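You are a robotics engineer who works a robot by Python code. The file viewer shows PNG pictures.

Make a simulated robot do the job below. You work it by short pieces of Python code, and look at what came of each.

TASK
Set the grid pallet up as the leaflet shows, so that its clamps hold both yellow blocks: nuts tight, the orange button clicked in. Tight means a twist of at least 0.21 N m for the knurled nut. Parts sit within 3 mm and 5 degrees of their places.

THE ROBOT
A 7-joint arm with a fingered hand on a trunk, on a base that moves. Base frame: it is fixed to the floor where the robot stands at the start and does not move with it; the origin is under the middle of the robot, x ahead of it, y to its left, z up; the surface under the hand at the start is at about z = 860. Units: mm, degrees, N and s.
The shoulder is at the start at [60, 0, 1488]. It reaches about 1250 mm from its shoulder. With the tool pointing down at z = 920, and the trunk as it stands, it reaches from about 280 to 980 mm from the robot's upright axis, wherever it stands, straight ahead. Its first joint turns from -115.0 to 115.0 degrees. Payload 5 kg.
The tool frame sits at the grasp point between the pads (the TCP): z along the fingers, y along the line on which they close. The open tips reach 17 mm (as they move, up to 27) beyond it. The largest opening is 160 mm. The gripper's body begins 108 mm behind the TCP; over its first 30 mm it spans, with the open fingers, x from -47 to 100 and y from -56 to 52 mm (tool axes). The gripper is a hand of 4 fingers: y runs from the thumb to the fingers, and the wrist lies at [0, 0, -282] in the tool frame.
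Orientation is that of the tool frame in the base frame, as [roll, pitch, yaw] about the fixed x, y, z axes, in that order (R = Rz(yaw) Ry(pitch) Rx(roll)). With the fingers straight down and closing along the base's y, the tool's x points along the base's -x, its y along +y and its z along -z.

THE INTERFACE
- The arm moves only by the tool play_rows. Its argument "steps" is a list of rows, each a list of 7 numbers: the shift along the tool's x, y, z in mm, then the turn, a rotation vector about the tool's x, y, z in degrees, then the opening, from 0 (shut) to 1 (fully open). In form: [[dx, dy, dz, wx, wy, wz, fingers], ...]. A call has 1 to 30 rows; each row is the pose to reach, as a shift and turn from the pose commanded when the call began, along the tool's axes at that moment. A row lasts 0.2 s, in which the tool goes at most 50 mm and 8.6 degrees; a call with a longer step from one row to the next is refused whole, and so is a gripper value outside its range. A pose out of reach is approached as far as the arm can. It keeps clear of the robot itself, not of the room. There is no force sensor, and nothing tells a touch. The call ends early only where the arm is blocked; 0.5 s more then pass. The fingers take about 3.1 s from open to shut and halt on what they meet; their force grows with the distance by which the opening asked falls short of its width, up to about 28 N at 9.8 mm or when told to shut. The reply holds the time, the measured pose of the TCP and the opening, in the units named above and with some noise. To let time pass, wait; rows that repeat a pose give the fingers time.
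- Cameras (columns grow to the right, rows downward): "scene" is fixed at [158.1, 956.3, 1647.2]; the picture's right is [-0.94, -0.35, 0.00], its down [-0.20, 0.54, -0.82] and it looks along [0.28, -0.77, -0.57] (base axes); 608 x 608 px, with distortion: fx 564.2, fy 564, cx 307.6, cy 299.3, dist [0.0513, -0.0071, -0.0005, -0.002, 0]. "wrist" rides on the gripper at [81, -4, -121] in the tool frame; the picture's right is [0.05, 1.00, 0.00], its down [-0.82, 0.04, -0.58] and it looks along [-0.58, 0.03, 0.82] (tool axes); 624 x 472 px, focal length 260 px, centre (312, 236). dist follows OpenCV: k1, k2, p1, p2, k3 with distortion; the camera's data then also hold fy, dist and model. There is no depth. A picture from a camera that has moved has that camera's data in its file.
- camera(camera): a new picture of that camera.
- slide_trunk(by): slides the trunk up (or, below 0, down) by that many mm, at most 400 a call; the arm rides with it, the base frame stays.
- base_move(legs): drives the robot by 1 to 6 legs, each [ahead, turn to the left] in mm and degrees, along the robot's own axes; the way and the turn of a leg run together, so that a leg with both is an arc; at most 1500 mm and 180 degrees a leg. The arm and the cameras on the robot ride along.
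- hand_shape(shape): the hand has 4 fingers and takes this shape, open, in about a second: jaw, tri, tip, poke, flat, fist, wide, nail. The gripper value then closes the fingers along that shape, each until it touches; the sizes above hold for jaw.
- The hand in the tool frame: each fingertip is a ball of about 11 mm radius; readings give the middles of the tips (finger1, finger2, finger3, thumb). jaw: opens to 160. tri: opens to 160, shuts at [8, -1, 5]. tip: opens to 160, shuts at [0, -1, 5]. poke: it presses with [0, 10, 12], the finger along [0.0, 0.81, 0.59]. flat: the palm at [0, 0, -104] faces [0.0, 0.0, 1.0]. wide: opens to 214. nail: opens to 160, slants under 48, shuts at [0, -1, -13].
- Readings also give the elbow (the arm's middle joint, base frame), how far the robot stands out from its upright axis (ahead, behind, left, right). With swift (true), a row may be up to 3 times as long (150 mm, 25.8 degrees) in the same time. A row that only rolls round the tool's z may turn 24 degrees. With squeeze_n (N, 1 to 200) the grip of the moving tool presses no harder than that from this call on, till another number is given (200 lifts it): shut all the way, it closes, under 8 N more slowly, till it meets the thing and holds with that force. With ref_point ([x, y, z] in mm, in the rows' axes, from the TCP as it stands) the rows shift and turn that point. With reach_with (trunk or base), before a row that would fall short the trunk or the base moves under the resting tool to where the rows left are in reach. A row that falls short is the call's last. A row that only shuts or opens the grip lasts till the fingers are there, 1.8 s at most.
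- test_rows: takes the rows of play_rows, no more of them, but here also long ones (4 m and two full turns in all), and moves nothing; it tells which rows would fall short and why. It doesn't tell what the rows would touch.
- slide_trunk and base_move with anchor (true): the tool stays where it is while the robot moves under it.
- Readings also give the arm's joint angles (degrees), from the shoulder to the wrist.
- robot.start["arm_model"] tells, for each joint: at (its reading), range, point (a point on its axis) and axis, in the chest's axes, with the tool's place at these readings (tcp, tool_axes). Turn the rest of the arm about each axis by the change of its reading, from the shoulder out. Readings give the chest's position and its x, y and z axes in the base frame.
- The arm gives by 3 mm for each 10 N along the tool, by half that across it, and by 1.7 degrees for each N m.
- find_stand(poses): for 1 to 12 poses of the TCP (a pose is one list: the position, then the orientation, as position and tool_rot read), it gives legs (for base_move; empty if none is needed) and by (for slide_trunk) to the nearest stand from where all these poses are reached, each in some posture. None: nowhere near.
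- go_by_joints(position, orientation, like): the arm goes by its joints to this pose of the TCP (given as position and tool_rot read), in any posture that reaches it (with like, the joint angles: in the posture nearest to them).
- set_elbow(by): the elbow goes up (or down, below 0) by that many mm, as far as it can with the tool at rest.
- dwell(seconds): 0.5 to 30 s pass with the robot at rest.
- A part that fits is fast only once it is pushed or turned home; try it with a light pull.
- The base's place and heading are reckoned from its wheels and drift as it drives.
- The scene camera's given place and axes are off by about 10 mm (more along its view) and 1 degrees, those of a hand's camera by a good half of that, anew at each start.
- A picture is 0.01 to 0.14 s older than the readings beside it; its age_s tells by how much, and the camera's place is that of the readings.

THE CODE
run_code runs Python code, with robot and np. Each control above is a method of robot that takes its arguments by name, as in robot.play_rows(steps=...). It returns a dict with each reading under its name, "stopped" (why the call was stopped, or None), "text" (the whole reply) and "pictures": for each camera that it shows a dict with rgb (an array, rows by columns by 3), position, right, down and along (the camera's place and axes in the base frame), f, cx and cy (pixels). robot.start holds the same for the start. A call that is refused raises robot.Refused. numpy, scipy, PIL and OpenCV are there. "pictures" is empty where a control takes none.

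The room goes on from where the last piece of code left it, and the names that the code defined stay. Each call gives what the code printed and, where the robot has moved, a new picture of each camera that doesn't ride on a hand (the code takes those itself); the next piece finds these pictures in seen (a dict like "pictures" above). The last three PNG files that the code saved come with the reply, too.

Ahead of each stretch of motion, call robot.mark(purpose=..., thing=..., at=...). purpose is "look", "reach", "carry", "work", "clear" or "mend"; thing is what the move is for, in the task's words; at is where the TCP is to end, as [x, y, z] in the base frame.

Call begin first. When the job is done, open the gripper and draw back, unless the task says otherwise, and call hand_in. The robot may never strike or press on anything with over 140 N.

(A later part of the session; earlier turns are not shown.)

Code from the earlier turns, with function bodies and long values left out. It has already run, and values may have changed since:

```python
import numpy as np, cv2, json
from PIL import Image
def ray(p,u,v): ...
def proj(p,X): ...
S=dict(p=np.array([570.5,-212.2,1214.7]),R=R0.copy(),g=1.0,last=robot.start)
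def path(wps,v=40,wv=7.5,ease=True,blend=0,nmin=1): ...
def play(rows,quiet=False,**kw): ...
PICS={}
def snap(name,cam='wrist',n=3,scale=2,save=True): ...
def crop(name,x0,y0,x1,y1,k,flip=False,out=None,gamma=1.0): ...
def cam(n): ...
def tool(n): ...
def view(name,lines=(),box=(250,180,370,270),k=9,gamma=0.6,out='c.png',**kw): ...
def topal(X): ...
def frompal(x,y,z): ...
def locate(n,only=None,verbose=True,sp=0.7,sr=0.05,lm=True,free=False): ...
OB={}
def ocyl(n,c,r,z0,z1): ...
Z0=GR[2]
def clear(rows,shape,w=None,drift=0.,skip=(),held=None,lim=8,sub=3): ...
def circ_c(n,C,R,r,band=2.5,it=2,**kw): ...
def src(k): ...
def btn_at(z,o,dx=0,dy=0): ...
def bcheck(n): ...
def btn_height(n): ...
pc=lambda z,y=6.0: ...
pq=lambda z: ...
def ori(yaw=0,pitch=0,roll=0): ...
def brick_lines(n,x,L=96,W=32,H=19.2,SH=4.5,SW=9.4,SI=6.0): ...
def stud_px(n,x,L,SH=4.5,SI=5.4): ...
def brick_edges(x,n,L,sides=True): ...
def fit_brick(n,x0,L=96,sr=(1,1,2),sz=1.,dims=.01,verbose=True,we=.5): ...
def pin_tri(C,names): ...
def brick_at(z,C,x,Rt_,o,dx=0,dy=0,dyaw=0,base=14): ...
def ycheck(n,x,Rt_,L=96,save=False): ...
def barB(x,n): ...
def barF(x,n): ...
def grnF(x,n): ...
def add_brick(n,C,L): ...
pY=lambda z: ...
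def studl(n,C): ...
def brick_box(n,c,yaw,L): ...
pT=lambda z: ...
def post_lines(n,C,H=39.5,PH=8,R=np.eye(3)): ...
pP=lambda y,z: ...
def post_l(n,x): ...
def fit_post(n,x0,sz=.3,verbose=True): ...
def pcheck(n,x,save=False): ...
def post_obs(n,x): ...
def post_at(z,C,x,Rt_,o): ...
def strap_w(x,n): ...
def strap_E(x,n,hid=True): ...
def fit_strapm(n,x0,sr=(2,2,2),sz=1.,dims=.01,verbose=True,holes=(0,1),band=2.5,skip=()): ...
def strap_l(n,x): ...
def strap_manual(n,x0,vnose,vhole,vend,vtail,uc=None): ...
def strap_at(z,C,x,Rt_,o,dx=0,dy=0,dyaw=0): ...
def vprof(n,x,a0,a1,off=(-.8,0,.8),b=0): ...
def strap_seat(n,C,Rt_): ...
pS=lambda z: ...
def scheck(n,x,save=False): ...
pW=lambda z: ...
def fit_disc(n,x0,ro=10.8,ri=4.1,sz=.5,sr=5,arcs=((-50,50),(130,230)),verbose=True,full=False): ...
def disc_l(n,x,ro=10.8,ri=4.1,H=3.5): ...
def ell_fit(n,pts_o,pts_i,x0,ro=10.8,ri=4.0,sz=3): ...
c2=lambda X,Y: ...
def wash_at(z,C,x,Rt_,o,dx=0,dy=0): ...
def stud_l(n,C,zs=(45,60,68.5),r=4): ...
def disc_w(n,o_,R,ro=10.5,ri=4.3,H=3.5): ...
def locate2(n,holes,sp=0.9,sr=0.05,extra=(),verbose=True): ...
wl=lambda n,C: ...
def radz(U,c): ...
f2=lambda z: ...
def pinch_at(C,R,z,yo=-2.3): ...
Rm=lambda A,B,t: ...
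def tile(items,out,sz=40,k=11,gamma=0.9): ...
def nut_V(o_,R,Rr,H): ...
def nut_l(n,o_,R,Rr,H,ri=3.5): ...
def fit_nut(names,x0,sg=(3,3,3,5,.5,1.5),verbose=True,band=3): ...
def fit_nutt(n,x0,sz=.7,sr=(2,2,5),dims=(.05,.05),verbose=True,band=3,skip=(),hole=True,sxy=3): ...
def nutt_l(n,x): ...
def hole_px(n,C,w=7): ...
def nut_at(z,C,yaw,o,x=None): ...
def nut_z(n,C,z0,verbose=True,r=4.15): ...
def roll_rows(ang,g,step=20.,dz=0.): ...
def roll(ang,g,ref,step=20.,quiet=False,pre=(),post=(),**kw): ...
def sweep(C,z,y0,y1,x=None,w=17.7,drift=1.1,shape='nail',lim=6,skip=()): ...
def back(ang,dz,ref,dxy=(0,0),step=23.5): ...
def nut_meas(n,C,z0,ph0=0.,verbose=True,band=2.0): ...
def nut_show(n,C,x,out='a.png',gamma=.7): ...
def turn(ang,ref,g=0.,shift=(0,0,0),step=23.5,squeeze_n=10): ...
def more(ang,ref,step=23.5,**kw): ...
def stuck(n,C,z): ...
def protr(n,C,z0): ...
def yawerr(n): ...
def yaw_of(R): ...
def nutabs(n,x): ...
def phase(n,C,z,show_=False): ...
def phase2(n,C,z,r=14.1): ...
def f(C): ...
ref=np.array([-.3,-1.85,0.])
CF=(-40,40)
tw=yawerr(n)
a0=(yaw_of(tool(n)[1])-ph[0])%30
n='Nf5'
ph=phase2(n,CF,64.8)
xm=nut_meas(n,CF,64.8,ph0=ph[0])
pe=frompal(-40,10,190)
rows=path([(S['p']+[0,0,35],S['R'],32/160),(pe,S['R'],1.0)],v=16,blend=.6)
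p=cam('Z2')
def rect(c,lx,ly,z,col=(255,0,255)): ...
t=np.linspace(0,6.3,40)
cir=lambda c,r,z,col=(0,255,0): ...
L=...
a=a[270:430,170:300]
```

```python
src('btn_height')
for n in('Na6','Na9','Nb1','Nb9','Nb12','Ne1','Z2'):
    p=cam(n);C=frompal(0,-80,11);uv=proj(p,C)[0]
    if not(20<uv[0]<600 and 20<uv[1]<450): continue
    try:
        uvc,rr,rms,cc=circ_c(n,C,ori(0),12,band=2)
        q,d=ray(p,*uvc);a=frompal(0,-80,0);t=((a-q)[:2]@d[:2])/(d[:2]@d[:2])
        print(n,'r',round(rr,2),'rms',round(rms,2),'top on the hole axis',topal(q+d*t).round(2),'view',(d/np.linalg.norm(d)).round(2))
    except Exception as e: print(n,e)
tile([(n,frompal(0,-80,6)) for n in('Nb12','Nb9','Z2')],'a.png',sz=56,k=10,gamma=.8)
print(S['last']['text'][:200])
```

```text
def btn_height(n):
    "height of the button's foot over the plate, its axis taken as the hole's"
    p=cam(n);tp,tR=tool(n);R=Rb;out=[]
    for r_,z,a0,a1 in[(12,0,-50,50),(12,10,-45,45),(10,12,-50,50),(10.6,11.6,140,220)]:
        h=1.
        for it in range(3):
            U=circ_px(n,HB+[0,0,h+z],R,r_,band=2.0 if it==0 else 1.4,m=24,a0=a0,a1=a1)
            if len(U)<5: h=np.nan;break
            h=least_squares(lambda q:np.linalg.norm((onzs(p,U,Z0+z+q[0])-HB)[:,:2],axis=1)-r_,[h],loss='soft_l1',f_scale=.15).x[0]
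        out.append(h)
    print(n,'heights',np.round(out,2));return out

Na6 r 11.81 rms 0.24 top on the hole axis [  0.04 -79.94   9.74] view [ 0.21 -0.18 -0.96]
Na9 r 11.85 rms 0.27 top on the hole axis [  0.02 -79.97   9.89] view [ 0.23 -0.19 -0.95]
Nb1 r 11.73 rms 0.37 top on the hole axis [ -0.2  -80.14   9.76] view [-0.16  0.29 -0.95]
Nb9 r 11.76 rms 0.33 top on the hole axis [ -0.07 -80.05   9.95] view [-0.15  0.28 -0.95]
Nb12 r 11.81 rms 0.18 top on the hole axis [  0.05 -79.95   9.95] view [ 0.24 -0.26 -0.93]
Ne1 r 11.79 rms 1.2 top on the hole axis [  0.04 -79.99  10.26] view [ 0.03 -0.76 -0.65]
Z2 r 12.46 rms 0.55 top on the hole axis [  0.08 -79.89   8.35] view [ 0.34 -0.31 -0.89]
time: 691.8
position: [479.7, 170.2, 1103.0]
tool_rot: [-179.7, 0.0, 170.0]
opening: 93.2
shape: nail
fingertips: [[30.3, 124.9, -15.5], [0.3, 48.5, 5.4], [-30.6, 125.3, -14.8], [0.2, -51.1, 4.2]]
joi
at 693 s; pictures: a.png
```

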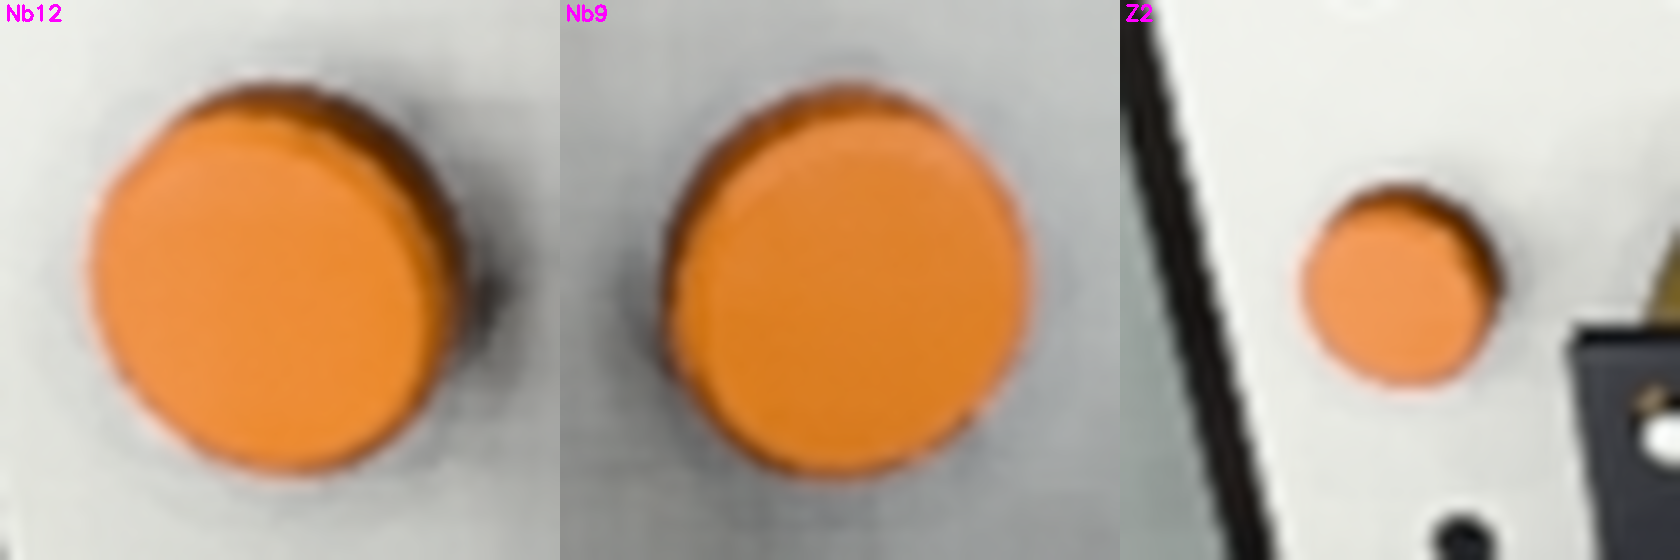

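Request:
hand_in()

```text
Handed in.
```

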